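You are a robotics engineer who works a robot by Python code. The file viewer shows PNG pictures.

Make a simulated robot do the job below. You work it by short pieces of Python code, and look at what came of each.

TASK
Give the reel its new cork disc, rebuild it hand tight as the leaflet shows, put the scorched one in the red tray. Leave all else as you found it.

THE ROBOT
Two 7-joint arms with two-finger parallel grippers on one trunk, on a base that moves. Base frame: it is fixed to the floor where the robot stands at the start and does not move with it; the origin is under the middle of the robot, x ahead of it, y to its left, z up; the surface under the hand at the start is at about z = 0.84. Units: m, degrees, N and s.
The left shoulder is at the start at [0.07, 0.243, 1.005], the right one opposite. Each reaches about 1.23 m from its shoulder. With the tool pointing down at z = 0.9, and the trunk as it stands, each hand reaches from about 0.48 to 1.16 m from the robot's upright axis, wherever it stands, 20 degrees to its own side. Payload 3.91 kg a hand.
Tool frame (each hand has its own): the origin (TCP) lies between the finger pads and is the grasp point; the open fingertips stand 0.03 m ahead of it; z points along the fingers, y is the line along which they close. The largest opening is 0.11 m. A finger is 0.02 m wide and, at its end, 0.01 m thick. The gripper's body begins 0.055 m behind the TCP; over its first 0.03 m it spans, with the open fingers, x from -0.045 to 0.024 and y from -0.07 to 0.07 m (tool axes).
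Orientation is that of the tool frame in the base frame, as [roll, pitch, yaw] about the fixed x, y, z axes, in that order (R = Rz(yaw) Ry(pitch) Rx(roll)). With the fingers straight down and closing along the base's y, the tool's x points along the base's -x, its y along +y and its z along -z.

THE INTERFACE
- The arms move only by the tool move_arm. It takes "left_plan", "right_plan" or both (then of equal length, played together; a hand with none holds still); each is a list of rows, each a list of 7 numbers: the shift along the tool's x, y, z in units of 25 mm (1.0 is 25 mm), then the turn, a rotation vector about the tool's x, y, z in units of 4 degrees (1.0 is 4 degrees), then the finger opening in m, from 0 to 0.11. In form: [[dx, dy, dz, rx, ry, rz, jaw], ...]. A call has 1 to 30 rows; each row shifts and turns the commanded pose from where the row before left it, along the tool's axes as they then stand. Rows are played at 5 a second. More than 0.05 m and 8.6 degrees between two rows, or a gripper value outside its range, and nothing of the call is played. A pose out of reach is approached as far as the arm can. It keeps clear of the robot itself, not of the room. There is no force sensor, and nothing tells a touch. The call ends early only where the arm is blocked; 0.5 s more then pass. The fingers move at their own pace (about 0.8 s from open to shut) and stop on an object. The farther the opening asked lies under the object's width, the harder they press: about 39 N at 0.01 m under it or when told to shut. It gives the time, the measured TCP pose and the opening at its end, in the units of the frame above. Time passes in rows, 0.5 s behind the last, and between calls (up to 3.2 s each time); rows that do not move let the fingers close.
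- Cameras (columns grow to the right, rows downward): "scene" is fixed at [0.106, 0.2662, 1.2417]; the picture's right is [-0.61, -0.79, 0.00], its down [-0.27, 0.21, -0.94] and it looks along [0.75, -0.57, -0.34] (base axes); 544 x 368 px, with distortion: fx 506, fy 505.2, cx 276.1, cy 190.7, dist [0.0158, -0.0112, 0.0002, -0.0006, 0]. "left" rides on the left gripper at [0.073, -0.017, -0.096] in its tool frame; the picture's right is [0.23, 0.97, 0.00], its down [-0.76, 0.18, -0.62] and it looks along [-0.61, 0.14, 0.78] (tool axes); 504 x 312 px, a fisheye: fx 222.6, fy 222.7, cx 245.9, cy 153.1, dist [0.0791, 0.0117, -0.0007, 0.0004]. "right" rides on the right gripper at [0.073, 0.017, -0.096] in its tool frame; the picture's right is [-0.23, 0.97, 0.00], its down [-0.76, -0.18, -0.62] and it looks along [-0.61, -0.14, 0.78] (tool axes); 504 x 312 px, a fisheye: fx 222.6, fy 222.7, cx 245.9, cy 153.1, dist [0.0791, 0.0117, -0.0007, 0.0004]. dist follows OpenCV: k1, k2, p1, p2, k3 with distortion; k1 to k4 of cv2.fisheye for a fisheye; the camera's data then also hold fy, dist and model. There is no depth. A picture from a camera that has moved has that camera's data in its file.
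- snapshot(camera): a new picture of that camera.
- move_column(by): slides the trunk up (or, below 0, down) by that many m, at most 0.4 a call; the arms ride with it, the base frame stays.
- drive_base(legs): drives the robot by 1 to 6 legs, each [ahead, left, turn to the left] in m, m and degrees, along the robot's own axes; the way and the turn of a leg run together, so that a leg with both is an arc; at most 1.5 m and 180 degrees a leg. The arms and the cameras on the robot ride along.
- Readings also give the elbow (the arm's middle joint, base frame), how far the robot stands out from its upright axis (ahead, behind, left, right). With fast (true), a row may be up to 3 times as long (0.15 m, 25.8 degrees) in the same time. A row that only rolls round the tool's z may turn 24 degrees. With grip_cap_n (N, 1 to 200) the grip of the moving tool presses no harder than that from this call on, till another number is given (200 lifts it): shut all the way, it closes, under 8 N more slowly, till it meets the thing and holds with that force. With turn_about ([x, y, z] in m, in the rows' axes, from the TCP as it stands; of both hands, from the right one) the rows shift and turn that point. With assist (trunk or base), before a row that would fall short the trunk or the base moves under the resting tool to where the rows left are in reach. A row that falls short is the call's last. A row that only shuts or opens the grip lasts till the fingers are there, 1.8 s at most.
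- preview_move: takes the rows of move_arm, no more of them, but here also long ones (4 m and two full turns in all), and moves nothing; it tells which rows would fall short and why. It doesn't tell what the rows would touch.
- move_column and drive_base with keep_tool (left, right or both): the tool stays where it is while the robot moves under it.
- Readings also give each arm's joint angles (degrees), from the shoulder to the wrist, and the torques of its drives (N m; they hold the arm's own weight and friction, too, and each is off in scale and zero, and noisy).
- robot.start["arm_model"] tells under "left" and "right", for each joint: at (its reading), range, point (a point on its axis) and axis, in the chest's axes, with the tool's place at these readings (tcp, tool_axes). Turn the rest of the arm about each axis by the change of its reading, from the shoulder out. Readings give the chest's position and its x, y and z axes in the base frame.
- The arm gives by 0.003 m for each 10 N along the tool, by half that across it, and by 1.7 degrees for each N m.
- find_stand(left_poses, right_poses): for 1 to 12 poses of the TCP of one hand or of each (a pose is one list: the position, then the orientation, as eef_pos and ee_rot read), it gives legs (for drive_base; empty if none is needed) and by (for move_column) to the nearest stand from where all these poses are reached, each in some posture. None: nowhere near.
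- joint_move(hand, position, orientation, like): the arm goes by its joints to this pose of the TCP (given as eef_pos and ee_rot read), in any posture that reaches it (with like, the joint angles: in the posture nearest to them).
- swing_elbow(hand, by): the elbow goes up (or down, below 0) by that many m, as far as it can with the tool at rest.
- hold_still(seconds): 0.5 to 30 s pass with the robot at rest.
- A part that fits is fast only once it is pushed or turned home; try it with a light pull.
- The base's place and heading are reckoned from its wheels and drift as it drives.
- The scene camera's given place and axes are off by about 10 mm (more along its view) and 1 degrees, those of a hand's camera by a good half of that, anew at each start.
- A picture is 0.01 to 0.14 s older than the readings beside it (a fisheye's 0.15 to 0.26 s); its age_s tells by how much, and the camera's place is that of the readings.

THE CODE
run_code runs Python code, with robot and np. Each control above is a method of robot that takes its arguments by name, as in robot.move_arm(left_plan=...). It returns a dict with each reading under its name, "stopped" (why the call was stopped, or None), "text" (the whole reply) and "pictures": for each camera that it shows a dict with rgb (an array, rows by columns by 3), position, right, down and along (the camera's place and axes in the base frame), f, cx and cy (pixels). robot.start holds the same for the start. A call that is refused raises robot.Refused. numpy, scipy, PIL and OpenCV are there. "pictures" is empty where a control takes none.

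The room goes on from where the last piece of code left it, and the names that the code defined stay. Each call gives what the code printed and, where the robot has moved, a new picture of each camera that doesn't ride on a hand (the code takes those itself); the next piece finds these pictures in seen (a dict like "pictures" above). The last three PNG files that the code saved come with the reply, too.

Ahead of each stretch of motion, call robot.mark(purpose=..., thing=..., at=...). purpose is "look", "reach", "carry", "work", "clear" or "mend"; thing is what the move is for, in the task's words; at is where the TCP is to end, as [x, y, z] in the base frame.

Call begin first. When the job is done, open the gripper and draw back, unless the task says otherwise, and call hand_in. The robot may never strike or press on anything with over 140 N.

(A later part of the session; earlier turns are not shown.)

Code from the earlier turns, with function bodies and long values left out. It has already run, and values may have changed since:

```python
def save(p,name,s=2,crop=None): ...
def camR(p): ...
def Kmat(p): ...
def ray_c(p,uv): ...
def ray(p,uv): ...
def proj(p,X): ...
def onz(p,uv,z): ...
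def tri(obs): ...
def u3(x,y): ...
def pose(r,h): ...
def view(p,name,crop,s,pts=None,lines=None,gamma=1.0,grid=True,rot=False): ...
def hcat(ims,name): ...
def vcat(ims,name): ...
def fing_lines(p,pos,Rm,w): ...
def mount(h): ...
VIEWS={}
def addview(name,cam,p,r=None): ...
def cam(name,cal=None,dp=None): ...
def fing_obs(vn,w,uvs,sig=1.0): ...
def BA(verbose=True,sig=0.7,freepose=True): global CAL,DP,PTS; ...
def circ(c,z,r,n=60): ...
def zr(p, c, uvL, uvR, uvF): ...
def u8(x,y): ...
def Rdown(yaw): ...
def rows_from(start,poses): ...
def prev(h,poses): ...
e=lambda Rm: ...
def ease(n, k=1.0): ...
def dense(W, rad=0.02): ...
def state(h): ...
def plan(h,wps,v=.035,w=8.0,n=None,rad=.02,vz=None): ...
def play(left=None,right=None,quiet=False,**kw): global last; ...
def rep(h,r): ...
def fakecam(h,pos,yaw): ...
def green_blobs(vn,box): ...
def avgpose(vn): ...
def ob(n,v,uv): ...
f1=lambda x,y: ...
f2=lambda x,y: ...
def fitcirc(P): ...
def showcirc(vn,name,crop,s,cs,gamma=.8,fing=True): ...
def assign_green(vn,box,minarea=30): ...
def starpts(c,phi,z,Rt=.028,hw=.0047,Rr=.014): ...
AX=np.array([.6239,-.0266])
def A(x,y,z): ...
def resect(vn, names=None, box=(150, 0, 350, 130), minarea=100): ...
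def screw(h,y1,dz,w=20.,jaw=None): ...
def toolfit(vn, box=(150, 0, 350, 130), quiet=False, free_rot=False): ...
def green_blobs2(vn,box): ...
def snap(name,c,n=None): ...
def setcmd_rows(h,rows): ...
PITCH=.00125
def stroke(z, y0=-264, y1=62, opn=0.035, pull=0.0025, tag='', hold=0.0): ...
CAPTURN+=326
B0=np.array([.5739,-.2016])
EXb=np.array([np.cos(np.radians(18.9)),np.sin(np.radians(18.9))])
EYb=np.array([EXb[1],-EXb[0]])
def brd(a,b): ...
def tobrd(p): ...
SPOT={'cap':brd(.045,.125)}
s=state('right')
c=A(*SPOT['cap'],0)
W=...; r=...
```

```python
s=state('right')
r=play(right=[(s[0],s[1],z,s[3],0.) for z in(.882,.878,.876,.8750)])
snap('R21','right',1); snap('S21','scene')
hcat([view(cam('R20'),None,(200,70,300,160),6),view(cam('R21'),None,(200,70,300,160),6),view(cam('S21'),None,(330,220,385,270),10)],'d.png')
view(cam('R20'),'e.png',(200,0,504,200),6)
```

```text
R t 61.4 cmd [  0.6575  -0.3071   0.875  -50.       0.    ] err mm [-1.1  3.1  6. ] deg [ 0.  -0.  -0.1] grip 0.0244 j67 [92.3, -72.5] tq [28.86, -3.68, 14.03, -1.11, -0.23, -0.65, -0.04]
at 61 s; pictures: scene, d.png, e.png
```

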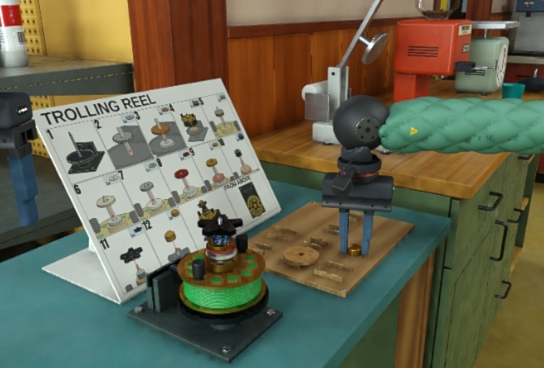

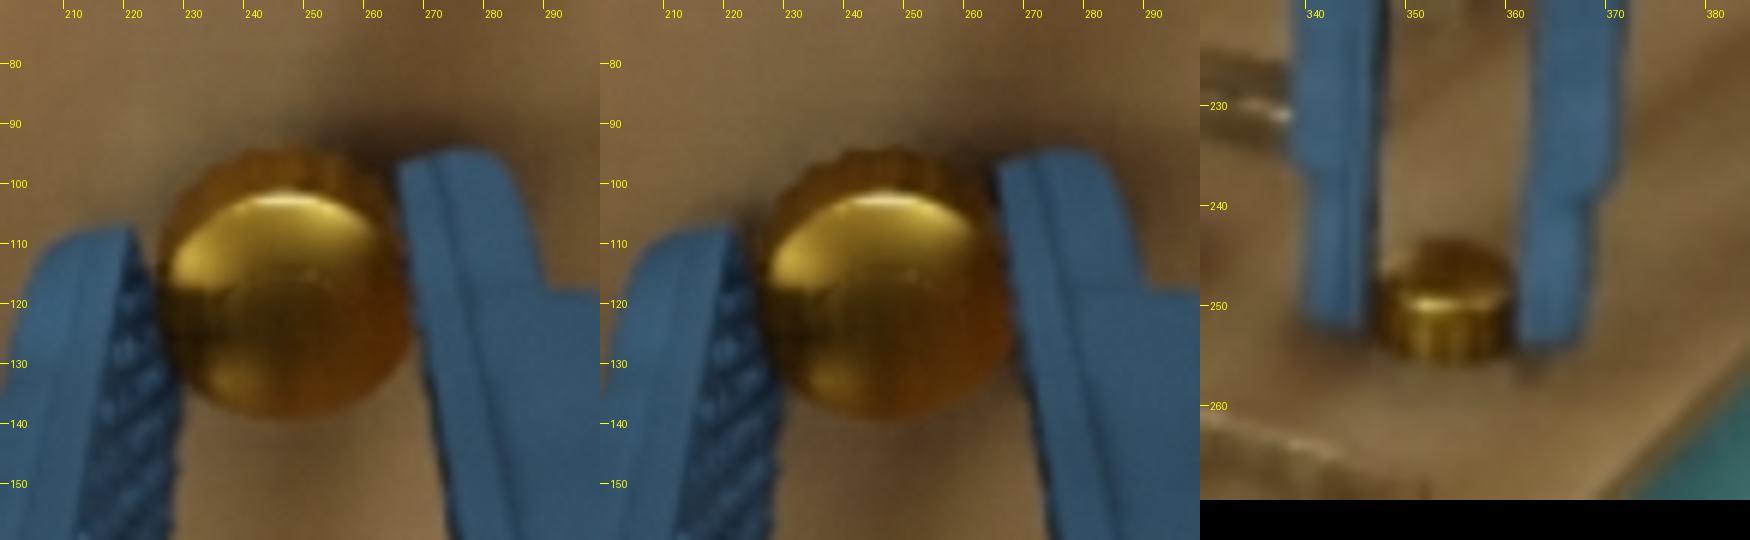

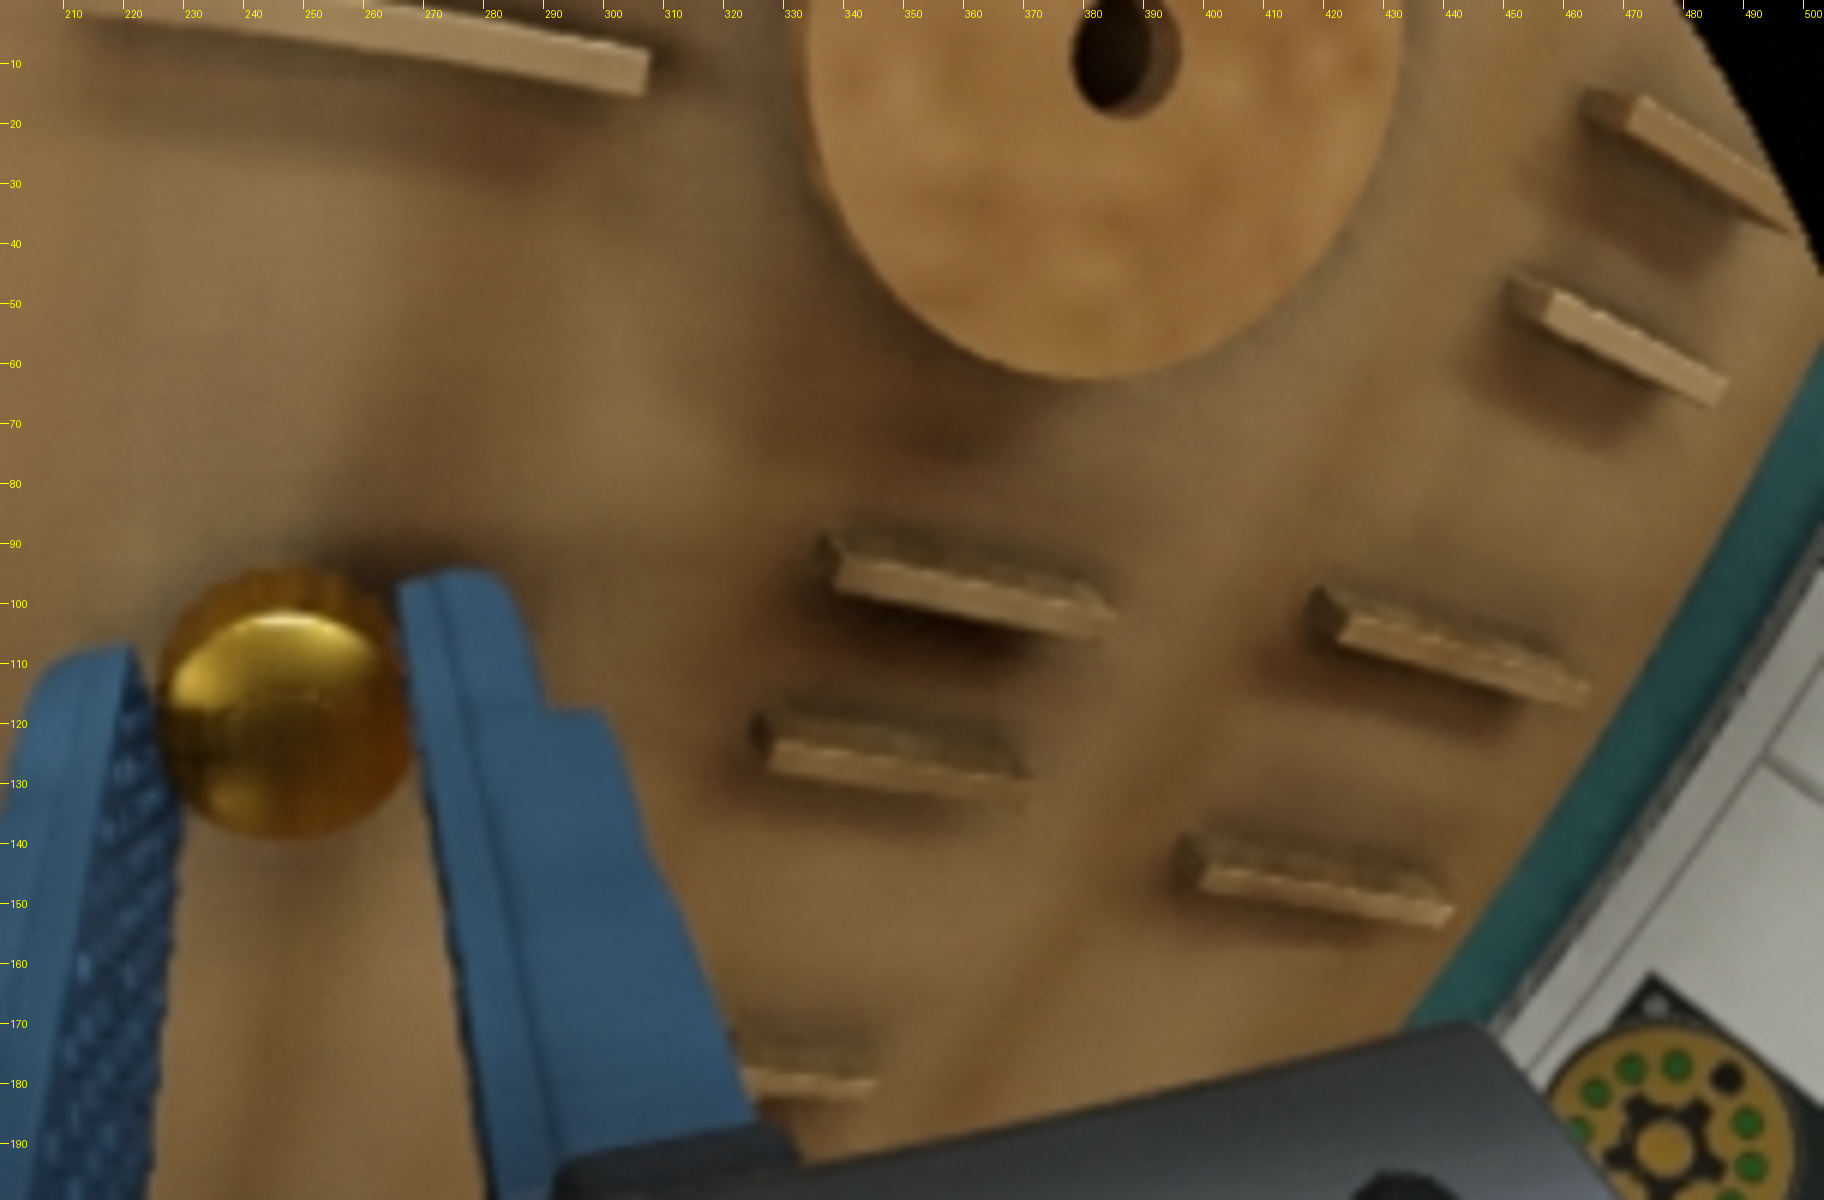

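```python
PLACED={}
s=state('right')
robot.mark(purpose='clear',thing='cap nut',at=[float(s[0]),float(s[1]),.93])
r=play(right=[(s[0],s[1],.8782,s[3],0.),(s[0],s[1],.8782,s[3],.040)])
PLACED['cap']=state('right'); snap('Pcap','right',1)
robot.mark(purpose='reach',thing='star wheel of the reel',at=[float(AX[0]),float(AX[1]),1.011])
a=A(*AX,1.034)
W=[(s[0],s[1],.93,-58,.045),(s[0]-.005,s[1]+.08,1.05,-140,.06),(a[0],a[1]-.02,1.055,-228,.070),(*a,-249,.070)]
r=play(right=plan('right',W,w=8.5,rad=[.03,.07,.02]))
snap('R22','right',1); snap('S22','scene'); snap('L22','left',1); dp=toolfit('R22')
c=cam('R22',dp=dp)
a=view(c,None,(180,30,320,170),7,lines=[proj(c,starpts(AX,39,z,.0285)) for z in(.9885,.9815)],gamma=.6)
c=cam('S22'); b=view(c,None,(185,190,255,265),11,lines=[proj(c,starpts(AX,39,z,.0285)) for z in(.9885,.9815)],gamma=.6)
hcat([a,b],'d.png'); view(cam('Pcap'),'e.png',(200,70,300,160),6)
```

```text
R t 62.1 cmd [  0.6575  -0.3071   0.8782 -50.       0.04  ] err mm [-0.4  1.4  3.5] deg [ 0.1  0.1 -0.1] grip 0.0403 j67 [92.3, -72.4] tq [34.36, -2.45, 18.41, -1.21, -0.04, 0.12, -0.05]
R t 68.9 cmd [   0.6244   -0.0284    1.0322 -249.        0.07  ] err mm [-0.5  0.6  3.1] deg [-0.1  0.1  0.1] grip 0.0694 j67 [83.5, 145.4] tq [38.32, -3.78, 15.36, -8.07, -0.1, -0.04, -0.01]
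R22 n 8 tool [ 0.6236 -0.027   1.0356] read [ 0.6237 -0.0276  1.0352] rot [ 0.03 -0.04  0.2 ] rms 0.31
at 69 s; pictures: scene, d.png, e.png
```

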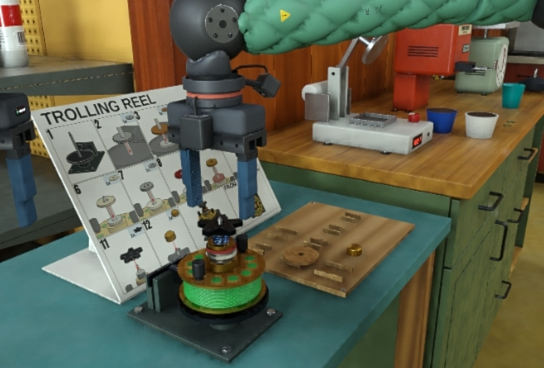

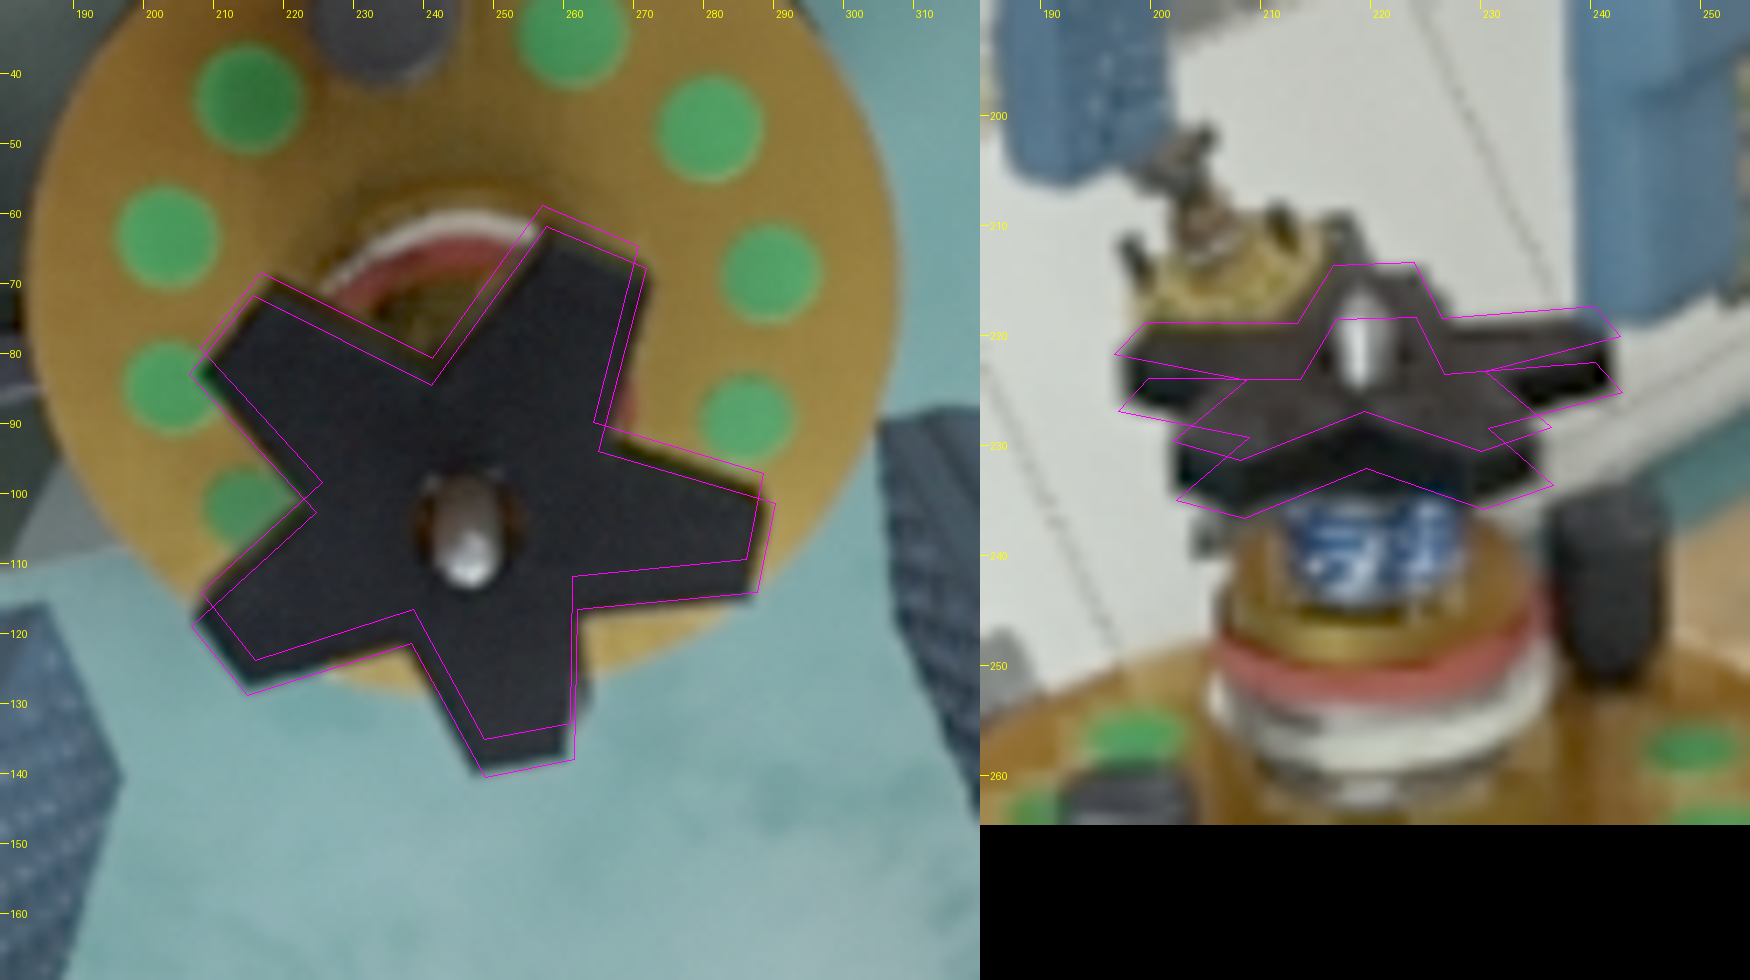

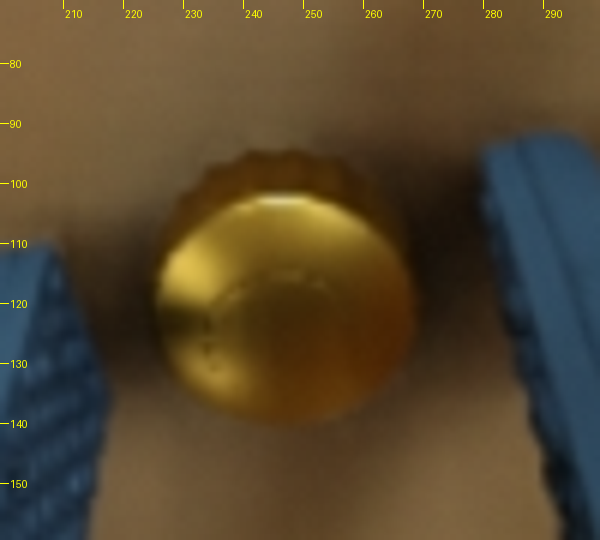

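```python
x,y=.6246,-.0282
r=play(right=np.r_[plan('right',[(x,y,1.0057,-250,.068)],v=.012),[(x,y,1.0057,-250,.0)]])
snap('R23','right',1); snap('S23','scene'); toolfit('R23')
robot.mark(purpose='work',thing='unscrew the star wheel',at=[float(AX[0]),float(AX[1]),1.015])
r=play(right=[(x,y,1.0057,yy,0.) for yy in(-248,-244,-238,-232,-230,-229.7)])
snap('R24','right',1); toolfit('R24')
hcat([view(cam('R23'),None,(180,40,320,170),6,gamma=.6),view(cam('R24'),None,(180,40,320,170),6,gamma=.6)],'d.png')
view(cam('S23'),'e.png',(185,190,255,265),9,gamma=.6)
```

```text
R t 70.9 cmd [   0.6246   -0.0282    1.0057 -250.        0.    ] err mm [0.2 1.8 1.8] deg [-0.2  0.2 -0.2] grip 0.056 j67 [81.6, 147.4] tq [39.87, -4.44, 17.86, -6.95, 0.44, -0.45, -0.03]
R23 n 6 tool [ 0.624  -0.0274  1.007 ] read [ 0.6245 -0.0265  1.0073] rot [ 0.01 -0.02  0.52] rms 0.39
R t 72.3 cmd [   0.6246   -0.0282    1.0057 -229.7       0.    ] err mm [0.4 2.1 1.9] deg [-0.5  0.1 -0.4] grip 0.056 j67 [83.4, 128.2] tq [39.75, -4.21, 19.64, -7.53, 0.44, -0.46, -0.18]
R24 n 5 tool [ 0.6247 -0.0273  1.008 ] read [ 0.624  -0.0261  1.0072] rot [ 0.01 -0.01 -0.67] rms 0.13
at 72 s; pictures: scene, d.png, e.png
```

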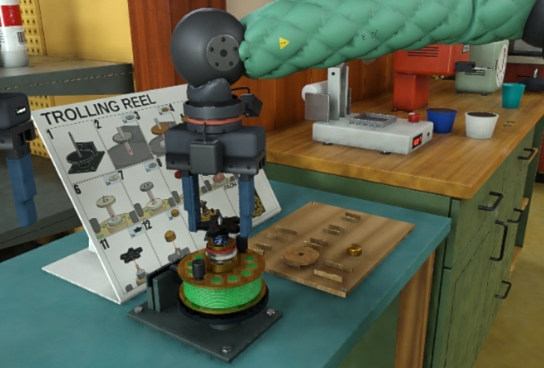

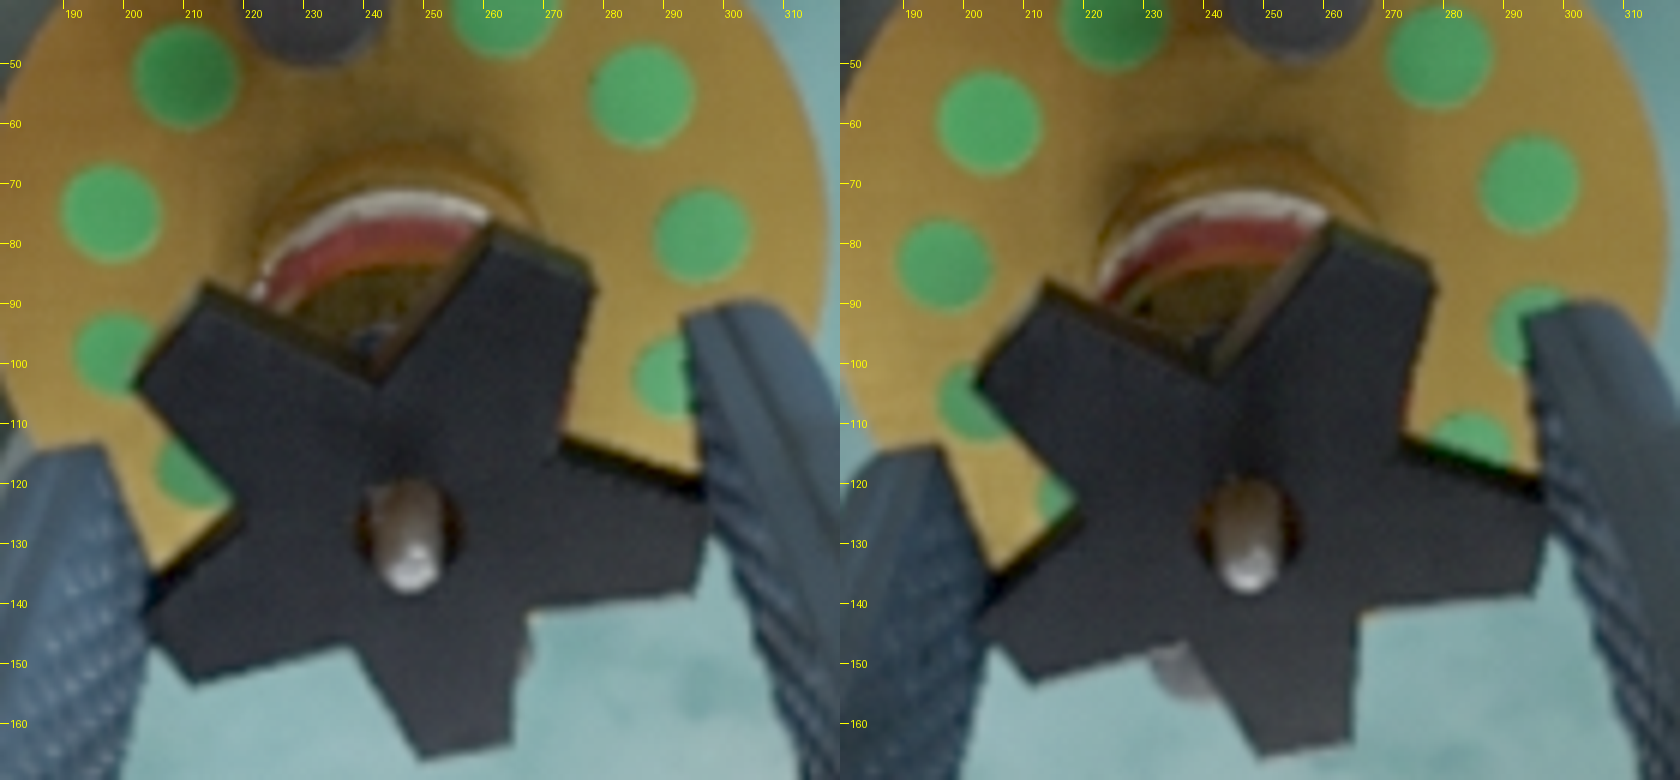

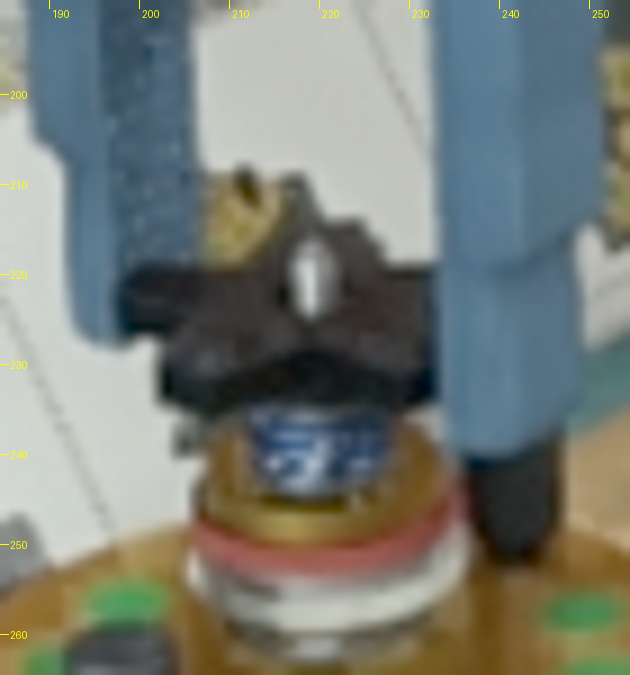

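```python
r=play(right=screw('right',66,.0012,w=22)); STARTURN=316
snap('R25','right',1); toolfit('R25')
def sstroke(z,tag,pull=.0025):
    stroke(z,y0=-258,y1=66,opn=.068,pull=pull,tag=tag)
    hcat([view(cam('Ra'+tag),None,(180,40,320,170),4,gamma=.6),view(cam('Rb'+tag),None,(180,40,320,170),4,gamma=.6),view(cam('Sb'+tag),None,(185,190,255,265),8,gamma=.6)],'d.png')
sstroke(1.0068,'s2',.0018); STARTURN+=324
```

```text
R t 76.0 cmd [ 0.6246 -0.0282  1.0069 66.      0.    ] err mm [-1.8  1.2  2.8] deg [-0.1  0.3 -0.1] grip 0.056 j67 [102.4, -161.0] tq [43.45, -0.45, 19.61, -3.64, -0.47, -0.55, -0.04]
R25 n 6 tool [ 0.6237 -0.0275  1.009 ] read [ 0.6236 -0.0271  1.009 ] rot [ 0.05 -0.01 -1.77] rms 0.46
R t 81.2 cmd [   0.6246   -0.0282    1.0068 -258.        0.    ] err mm [-0.9  2.1  4. ] deg [-0.1  0.2 -0.2] grip 0.056 j67 [76.4, 152.3] tq [37.69, -2.47, 15.64, -9.34, -0.34, -0.26, -0.08]
Ras2 n 6 tool [ 0.6238 -0.0268  1.0097] read [ 0.6244 -0.0257  1.0094] rot [ 0.02 -0.03  0.24] rms 0.24
R t 85.2 cmd [ 0.6246 -0.0282  1.01   66.      0.    ] err mm [-0.4  1.4  1. ] deg [ 0.3  0.2 -0.1] grip 0.056 j67 [102.5, -161.0] tq [44.23, 3.31, 19.47, -4.17, 0.14, 0.64, -0.04]
Rbs2 n 7 tool [ 0.6238 -0.0269  1.0115] read [ 0.6238 -0.0265  1.0107] rot [ 0.03 -0.08 -0.86] rms 0.57
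at 85 s; pictures: scene, d.png
```

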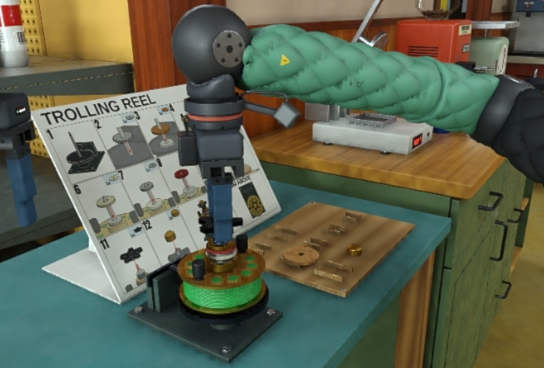

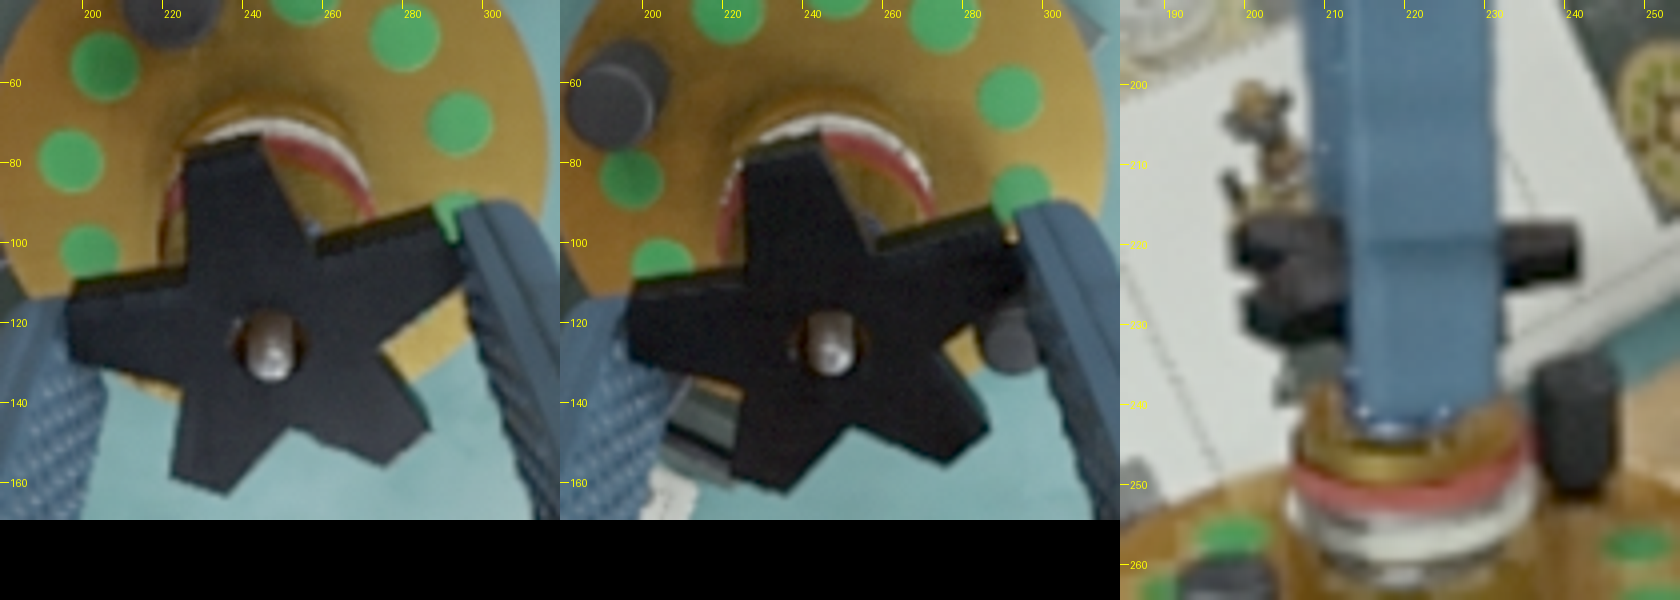

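```python
sstroke(1.0074,'s3',.0028); STARTURN+=324
```

```text
R t 90.3 cmd [   0.6246   -0.0282    1.0074 -258.        0.    ] err mm [-2.1  1.5  2.1] deg [-0.5  0.2 -0.1] grip 0.056 j67 [76.7, 152.4] tq [39.05, -2.98, 16.82, -9.82, -0.48, 0.11, -0.08]
Ras3 n 5 tool [ 0.624  -0.0265  1.0096] read [ 0.6229 -0.0251  1.0094] rot [-0.   -0.02  0.16] rms 0.2
R t 94.3 cmd [ 0.6246 -0.0282  1.0116 66.      0.    ] err mm [-1.   3.6 -0.7] deg [0.1 0.2 0.3] grip 0.056 j67 [102.9, -161.2] tq [48.07, 2.8, 22.64, -5.86, 0.01, 0.58, 0.01]
Rbs3 n 6 tool [ 0.6243 -0.0269  1.011 ] read [ 0.6242 -0.0254  1.0108] rot [ 0.02 -0.02 -1.63] rms 0.4
at 94 s; pictures: scene, d.png
```

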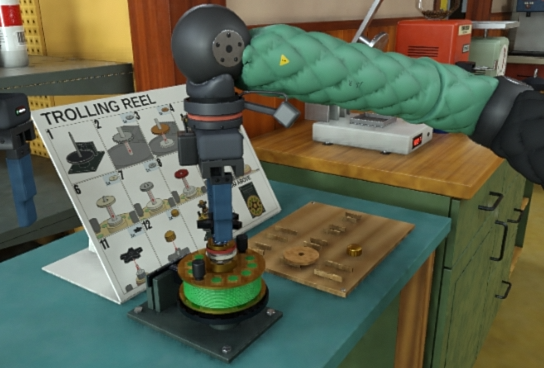

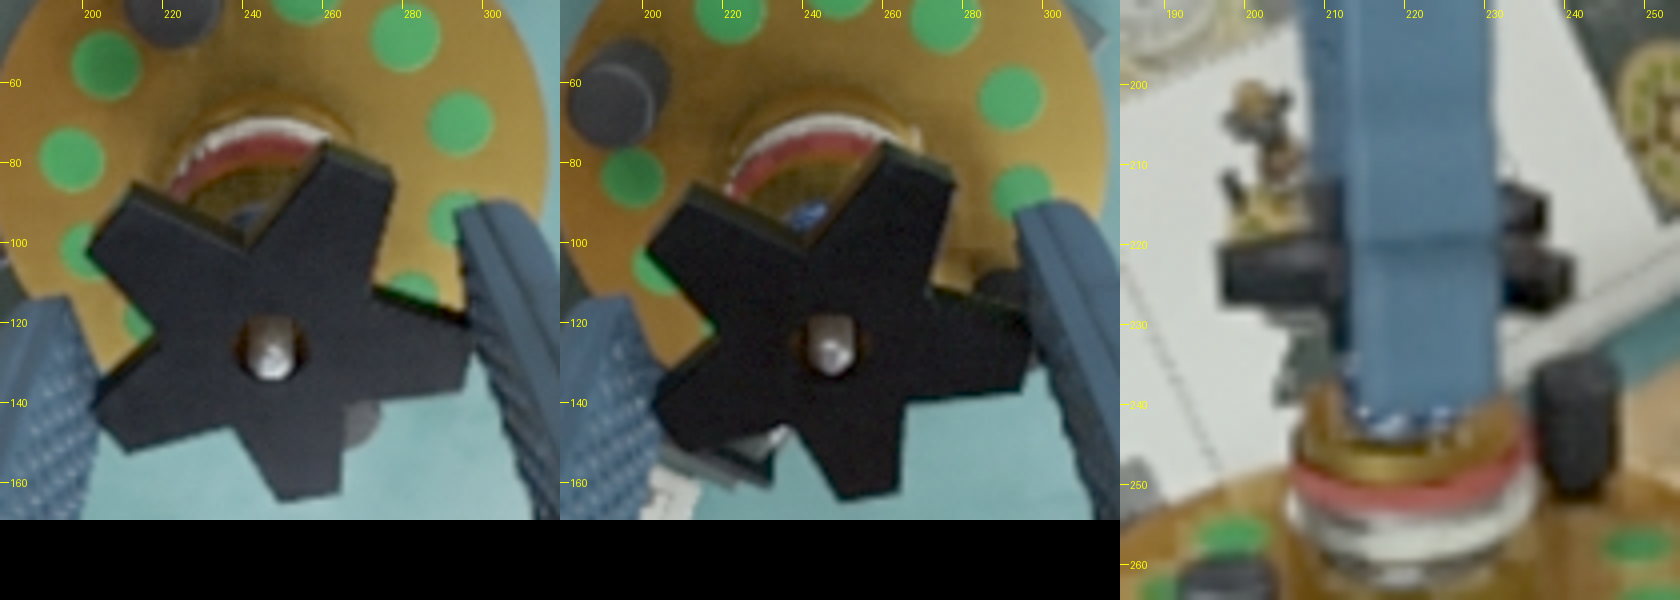

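```python
sstroke(1.0086,'s4',.0025); STARTURN+=324
```

```text
R t 99.4 cmd [   0.6246   -0.0282    1.0086 -258.        0.    ] err mm [-1.6  0.9  4.2] deg [-0.1  0.2 -0.3] grip 0.056 j67 [77.4, 152.7] tq [37.09, -3.86, 14.75, -9.33, -0.33, -0.11, -0.09]
Ras4 n 6 tool [ 0.6243 -0.0281  1.0122] read [ 0.6235 -0.0274  1.0121] rot [ 0.01 -0.03  0.27] rms 0.21
R t 103.3 cmd [ 0.6246 -0.0282  1.0125 66.      0.    ] err mm [-0.9 -0.7  3.3] deg [-0.2  0.1 -0.1] grip 0.056 j67 [103.3, -160.8] tq [45.53, 2.02, 20.72, -6.12, -0.61, 0.16, 0.11]
Rbs4 n 7 tool [ 0.6233 -0.0278  1.0137] read [ 0.624  -0.0278  1.0144] rot [ 0.04 -0.06 -2.01] rms 0.51
at 103 s; pictures: scene, d.png
```

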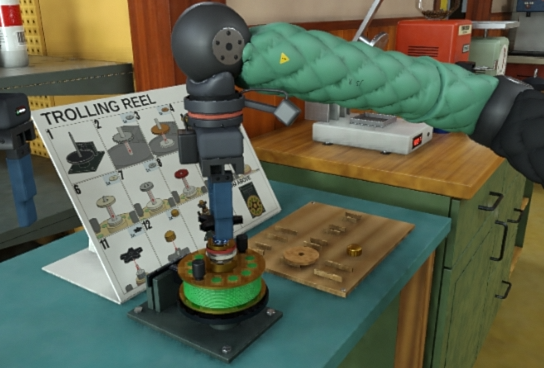

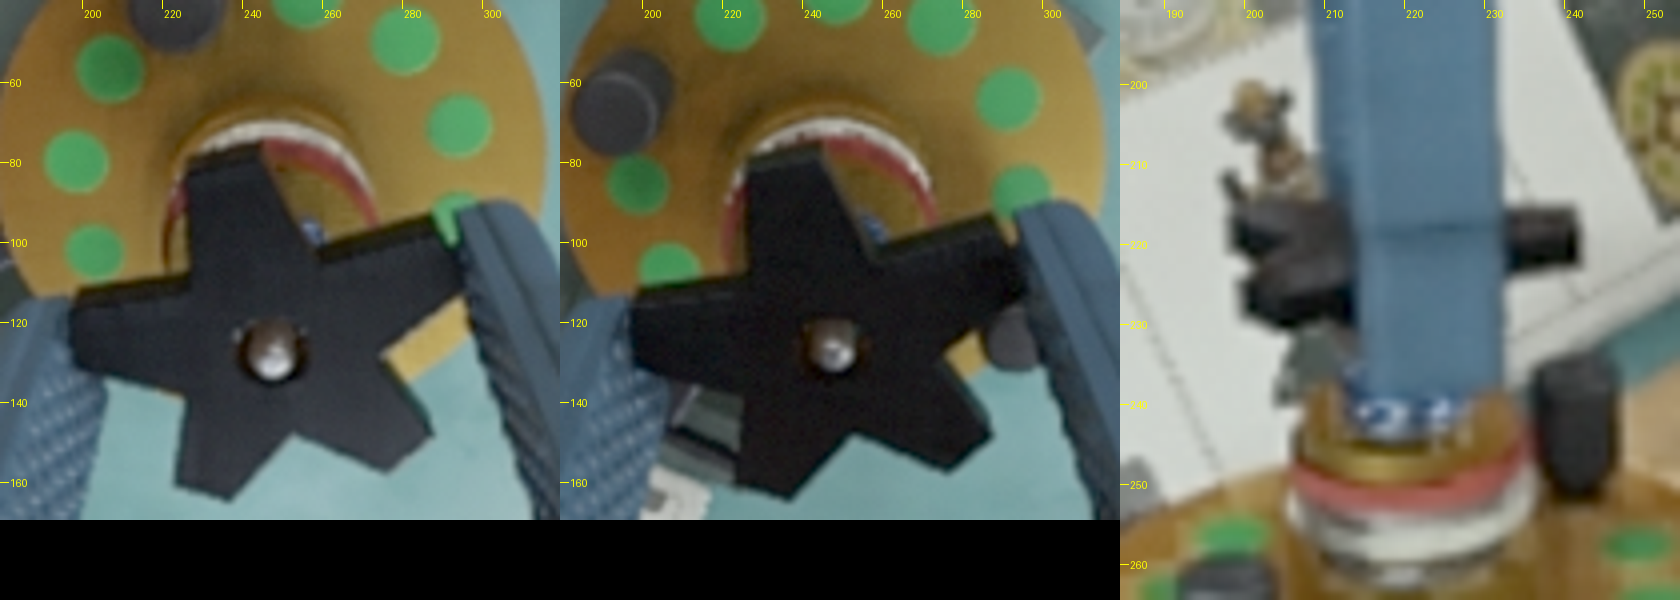

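```python
def pulltest(d=.002,h='right'):
    s=state(h); z0=last[h+'_eef_pos'][2]
    r=play(**{h:[(s[0],s[1],s[2]+u*d,s[3],s[4]) for u in(.6,1)]}); print('followed mm',round((r[h+'_eef_pos'][2]-z0)*1000,1),'of',d*1000)
    return r[h+'_eef_pos'][2]-z0
pulltest()
snap('R30','right',1); toolfit('R30')
```

```text
R t 103.9 cmd [ 0.6246 -0.0282  1.0145 66.      0.    ] err mm [-0.9 -0.7  1.3] deg [-0.1  0.   0. ] grip 0.056 j67 [103.3, -160.9] tq [50.19, 1.28, 23.5, -6.65, -0.6, 0.07, 0.0]
followed mm 0.0 of 2.0
R30 n 7 tool [ 0.6234 -0.0278  1.0137] read [ 0.624  -0.0278  1.0144] rot [ 0.04 -0.03 -0.06] rms 0.4
at 104 s; pictures: scene
```

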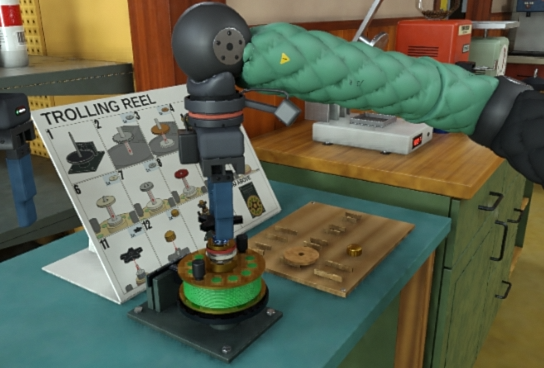

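```python
sstroke(1.0097,'s5',.0032); STARTURN+=324
```

```text
R t 109.1 cmd [   0.6246   -0.0282    1.0097 -258.        0.    ] err mm [-1.7  0.9  2.9] deg [-0.1  0.3 -0.1] grip 0.056 j67 [77.5, 152.5] tq [37.5, -2.61, 15.52, -9.0, -0.41, -0.19, -0.07]
Ras5 n 5 tool [ 0.6241 -0.0276  1.0121] read [ 0.6231 -0.0271  1.0118] rot [ 0.   -0.02  0.18] rms 0.21
R t 113.2 cmd [ 0.6246 -0.0282  1.0143 66.      0.    ] err mm [-1.4  0.8  2.5] deg [-0.2 -0.  -0.2] grip 0.056 j67 [103.5, -160.7] tq [43.82, -0.75, 17.3, -3.53, 0.1, 0.08, -0.01]
Rbs5 n 6 tool [ 0.6238 -0.0271  1.0166] read [ 0.6231 -0.027   1.0162] rot [ 0.01 -0.03 -0.29] rms 0.34
at 113 s; pictures: scene, d.png
```

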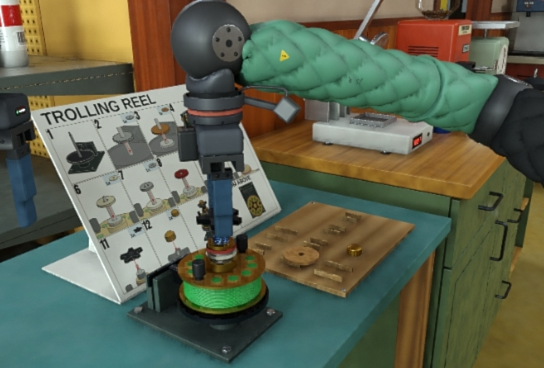

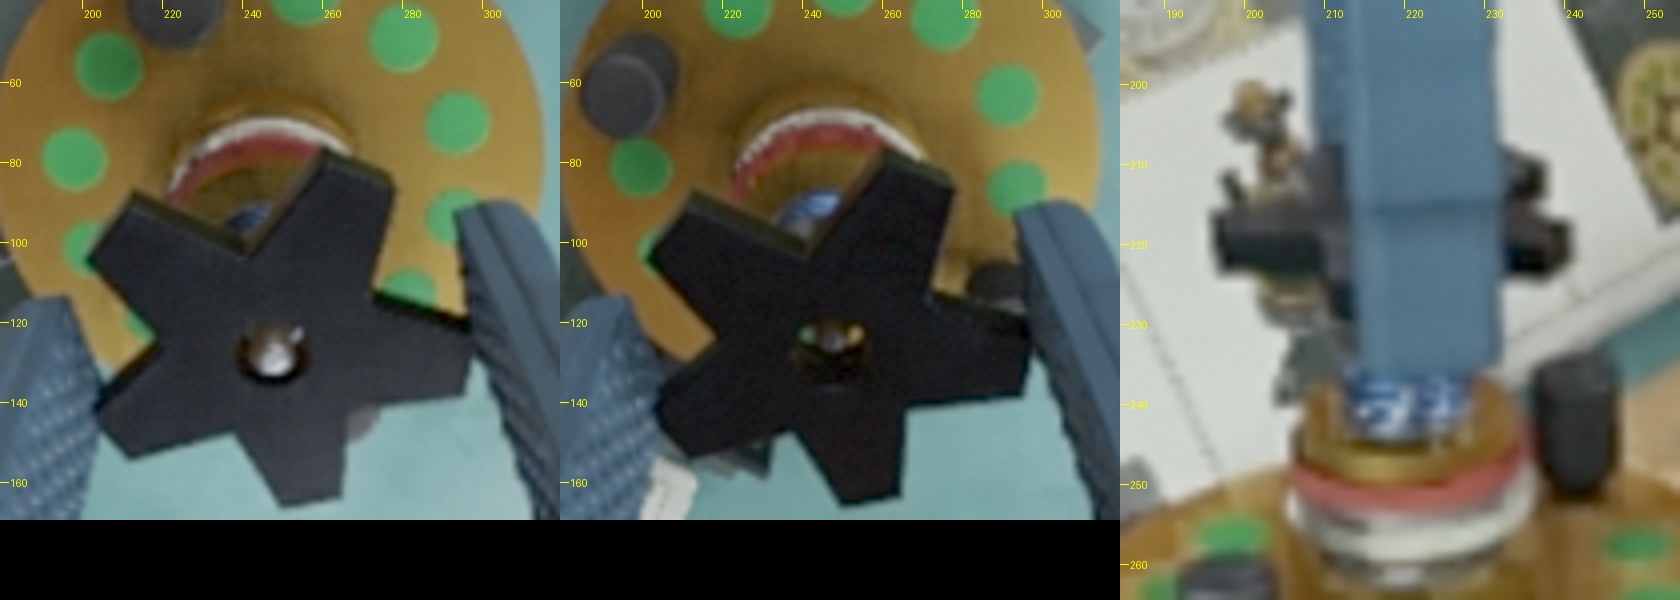

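```python
cR20,cR1,cR2=cam('R20'),cam('R1'),cam('R2')
T={'B1a':[(cR20,(338.7,95)),(cR1,f1(390,316)),(cR2,f2(1243,322))],'B1b':[(cR20,(383.8,103.7)),(cR1,f1(484,340)),(cR2,f2(1279,237))],
'B2a':[(cR20,(328.2,125)),(cR1,f1(367,376)),(cR2,f2(1288,333))],'B2b':[(cR20,(369.5,130.7)),(cR1,f1(460,395)),(cR2,f2(1324,255))],
'F1a':[(cR20,(423,103.5)),(cR1,f1(572,345)),(cR2,f2(1302,153))],'F1b':[(cR20,(462.7,115.5)),(cR1,f1(685,382)),(cR2,f2(1352,25))],
'F2a':[(cR20,(400,145.5)),(cR2,f2(1378,185))],'F2b':[(cR20,(440.5,152.2)),(cR2,f2(1427,62))],
'E2a':[(cR20,(457.2,50.2)),(cR1,f1(640,238)),(cR2,f2(1215,95))],'A2b':[(cR20,(307.2,11.7)),(cR1,f1(330,169)),(cR2,f2(1113,365))],
'cork':[(cR20,(387.3,8.5)),(cR1,f1(467,166)),(cR2,f2(1134,263))]}
for n,o in T.items():
    X,e_=tri(o); print(n,X,tobrd(X),[x_.tolist() for x_ in e_])
for n,(a,b_) in dict(A1=((210,20),(362,52)),A2=((180,134),(330,169)),B1=((390,316),(484,340)),B2=((367,376),(460,395)),C1=((327,495),(413,510)),C2=((311,545),(395,555)),D1=((280,637),(358,650)),D2=((268,680),(346,688)),E1=((665,175),(742,205)),E2=((640,238),(722,268)),F1=((572,345),(685,382))).items():
    print(n,tobrd(onz(cR1,[f1(*a),f1(*b_)],.855)).round(4).tolist())
```

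```text
B1a [ 0.6991 -0.2686  0.8533] [0.0968 0.104 ] [[0.3, 0.5], [-0.1, -0.0], [-0.2, -0.0]]
B1b [ 0.7315 -0.2577  0.8515] [0.131  0.1041] [[-0.2, 0.4], [0.1, -0.2], [-0.0, 0.0]]
B2a [ 0.7076 -0.2902  0.8502] [0.0978 0.1271] [[-1.2, 0.6], [0.8, 0.1], [-0.4, 0.2]]
B2b [ 0.7386 -0.2787  0.8501] [0.1309 0.1263] [[-0.2, 0.4], [0.3, 0.2], [-0.4, 0.0]]
F1a [ 0.7581 -0.2413  0.8529] [0.1614 0.0972] [[-0.4, 0.9], [0.4, -0.0], [-0.4, 0.1]]
F1b [ 0.8034 -0.2261  0.852 ] [0.2091 0.0975] [[-0.6, 0.7], [0.4, -0.5], [0.1, 0.1]]
F2a [ 0.7713 -0.2752  0.8521] [0.1629 0.1336] [[0.0, 0.8], [-0.4, -0.1]]
F2b [ 0.8159 -0.2588  0.8521] [0.2105 0.1326] [[-0.0, -0.3], [0.2, 0.1]]
E2a [ 0.751  -0.2002  0.8544] [0.168 0.056] [[0.4, 0.8], [-0.2, 0.0], [-0.4, -0.1]]
A2b [ 0.6562 -0.2394  0.8517] [0.0657 0.0624] [[-1.3, -0.4], [0.2, -0.7], [0.8, -0.2]]
cork [ 0.6894 -0.2152  0.858 ] [0.1048 0.0503] [[-1.1, 0.0], [0.6, -0.3], [0.2, 0.2]]
A1 [[0.0213, 0.0286], [0.0652, 0.0273]]
A2 [[0.0195, 0.0625], [0.0652, 0.0628]]
B1 [[0.0965, 0.1035], [0.1296, 0.1034]]
B2 [[0.0953, 0.1255], [0.1286, 0.1243]]
C1 [[0.0949, 0.173], [0.1277, 0.1719]]
C2 [[0.0951, 0.1951], [0.1276, 0.1924]]
D1 [[0.0949, 0.2406], [0.128, 0.2405]]
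D2 [[0.0959, 0.2644], [0.1295, 0.2618]]
E1 [[0.1677, 0.0343], [0.1979, 0.0341]]
E2 [[0.1679, 0.0558], [0.2007, 0.0558]]
F1 [[0.16, 0.0969], [0.2069, 0.0976]]
at 113 s; pictures: none, as the robot has not moved
```

```python
BIAS=np.array([-.0009,.0020,.0025])
REST={'A':brd(.043,.0455),'B':brd(.1135,.1155),'C':brd(.112,.184),'D':brd(.113,.253),'E':brd(.184,.045),'F':brd(.186,.115)}
INH={'star':VIEWS['Rbs5']}
robot.mark(purpose='carry',thing='star wheel to its rails on the parts board',at=[*map(float,REST['A']),.878])
s=state('right'); c=A(*REST['A'],0)
r=play(right=plan('right',[(s[0],s[1],1.05,66,0),(c[0],c[1],1.04,35,0),(c[0],c[1],.895,19,0)],v=.03,rad=[.012,.06]))
snap('R31','right',1); snap('S31','scene'); snap('L31','left',1)
c=cam('R31'); 
def rails(n,gap,L,z=.8535):
    ab=tobrd(REST[n]); return [np.array([[*brd(ab[0]+u*L/2,ab[1]+sg*gap/2),z] for u in np.linspace(-1,1,5)]) for sg in(1,-1)]
a=view(c,None,(170,30,330,180),6,lines=[proj(c,q) for q in rails('A',.035,.046)],gamma=.7)
hcat([a,view(cam('S31'),None,(185,200,255,285),10,gamma=.7)],'d.png')
hcat([view(cam('S31'),None,(295,215,365,290),10,gamma=.7),view(cam('L31'),None,(20,105,85,170),11,gamma=.7)],'e.png')
```

```text
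R t 117.4 cmd [ 0.6302 -0.2327  0.895  19.      0.    ] err mm [-2.3  0.8  2.6] deg [0.2 0.2 0.1] grip 0.056 j67 [97.7, -131.4] tq [35.96, -0.35, 18.37, -1.51, 0.06, 0.08, -0.04]
at 117 s; pictures: scene, d.png, e.png
```

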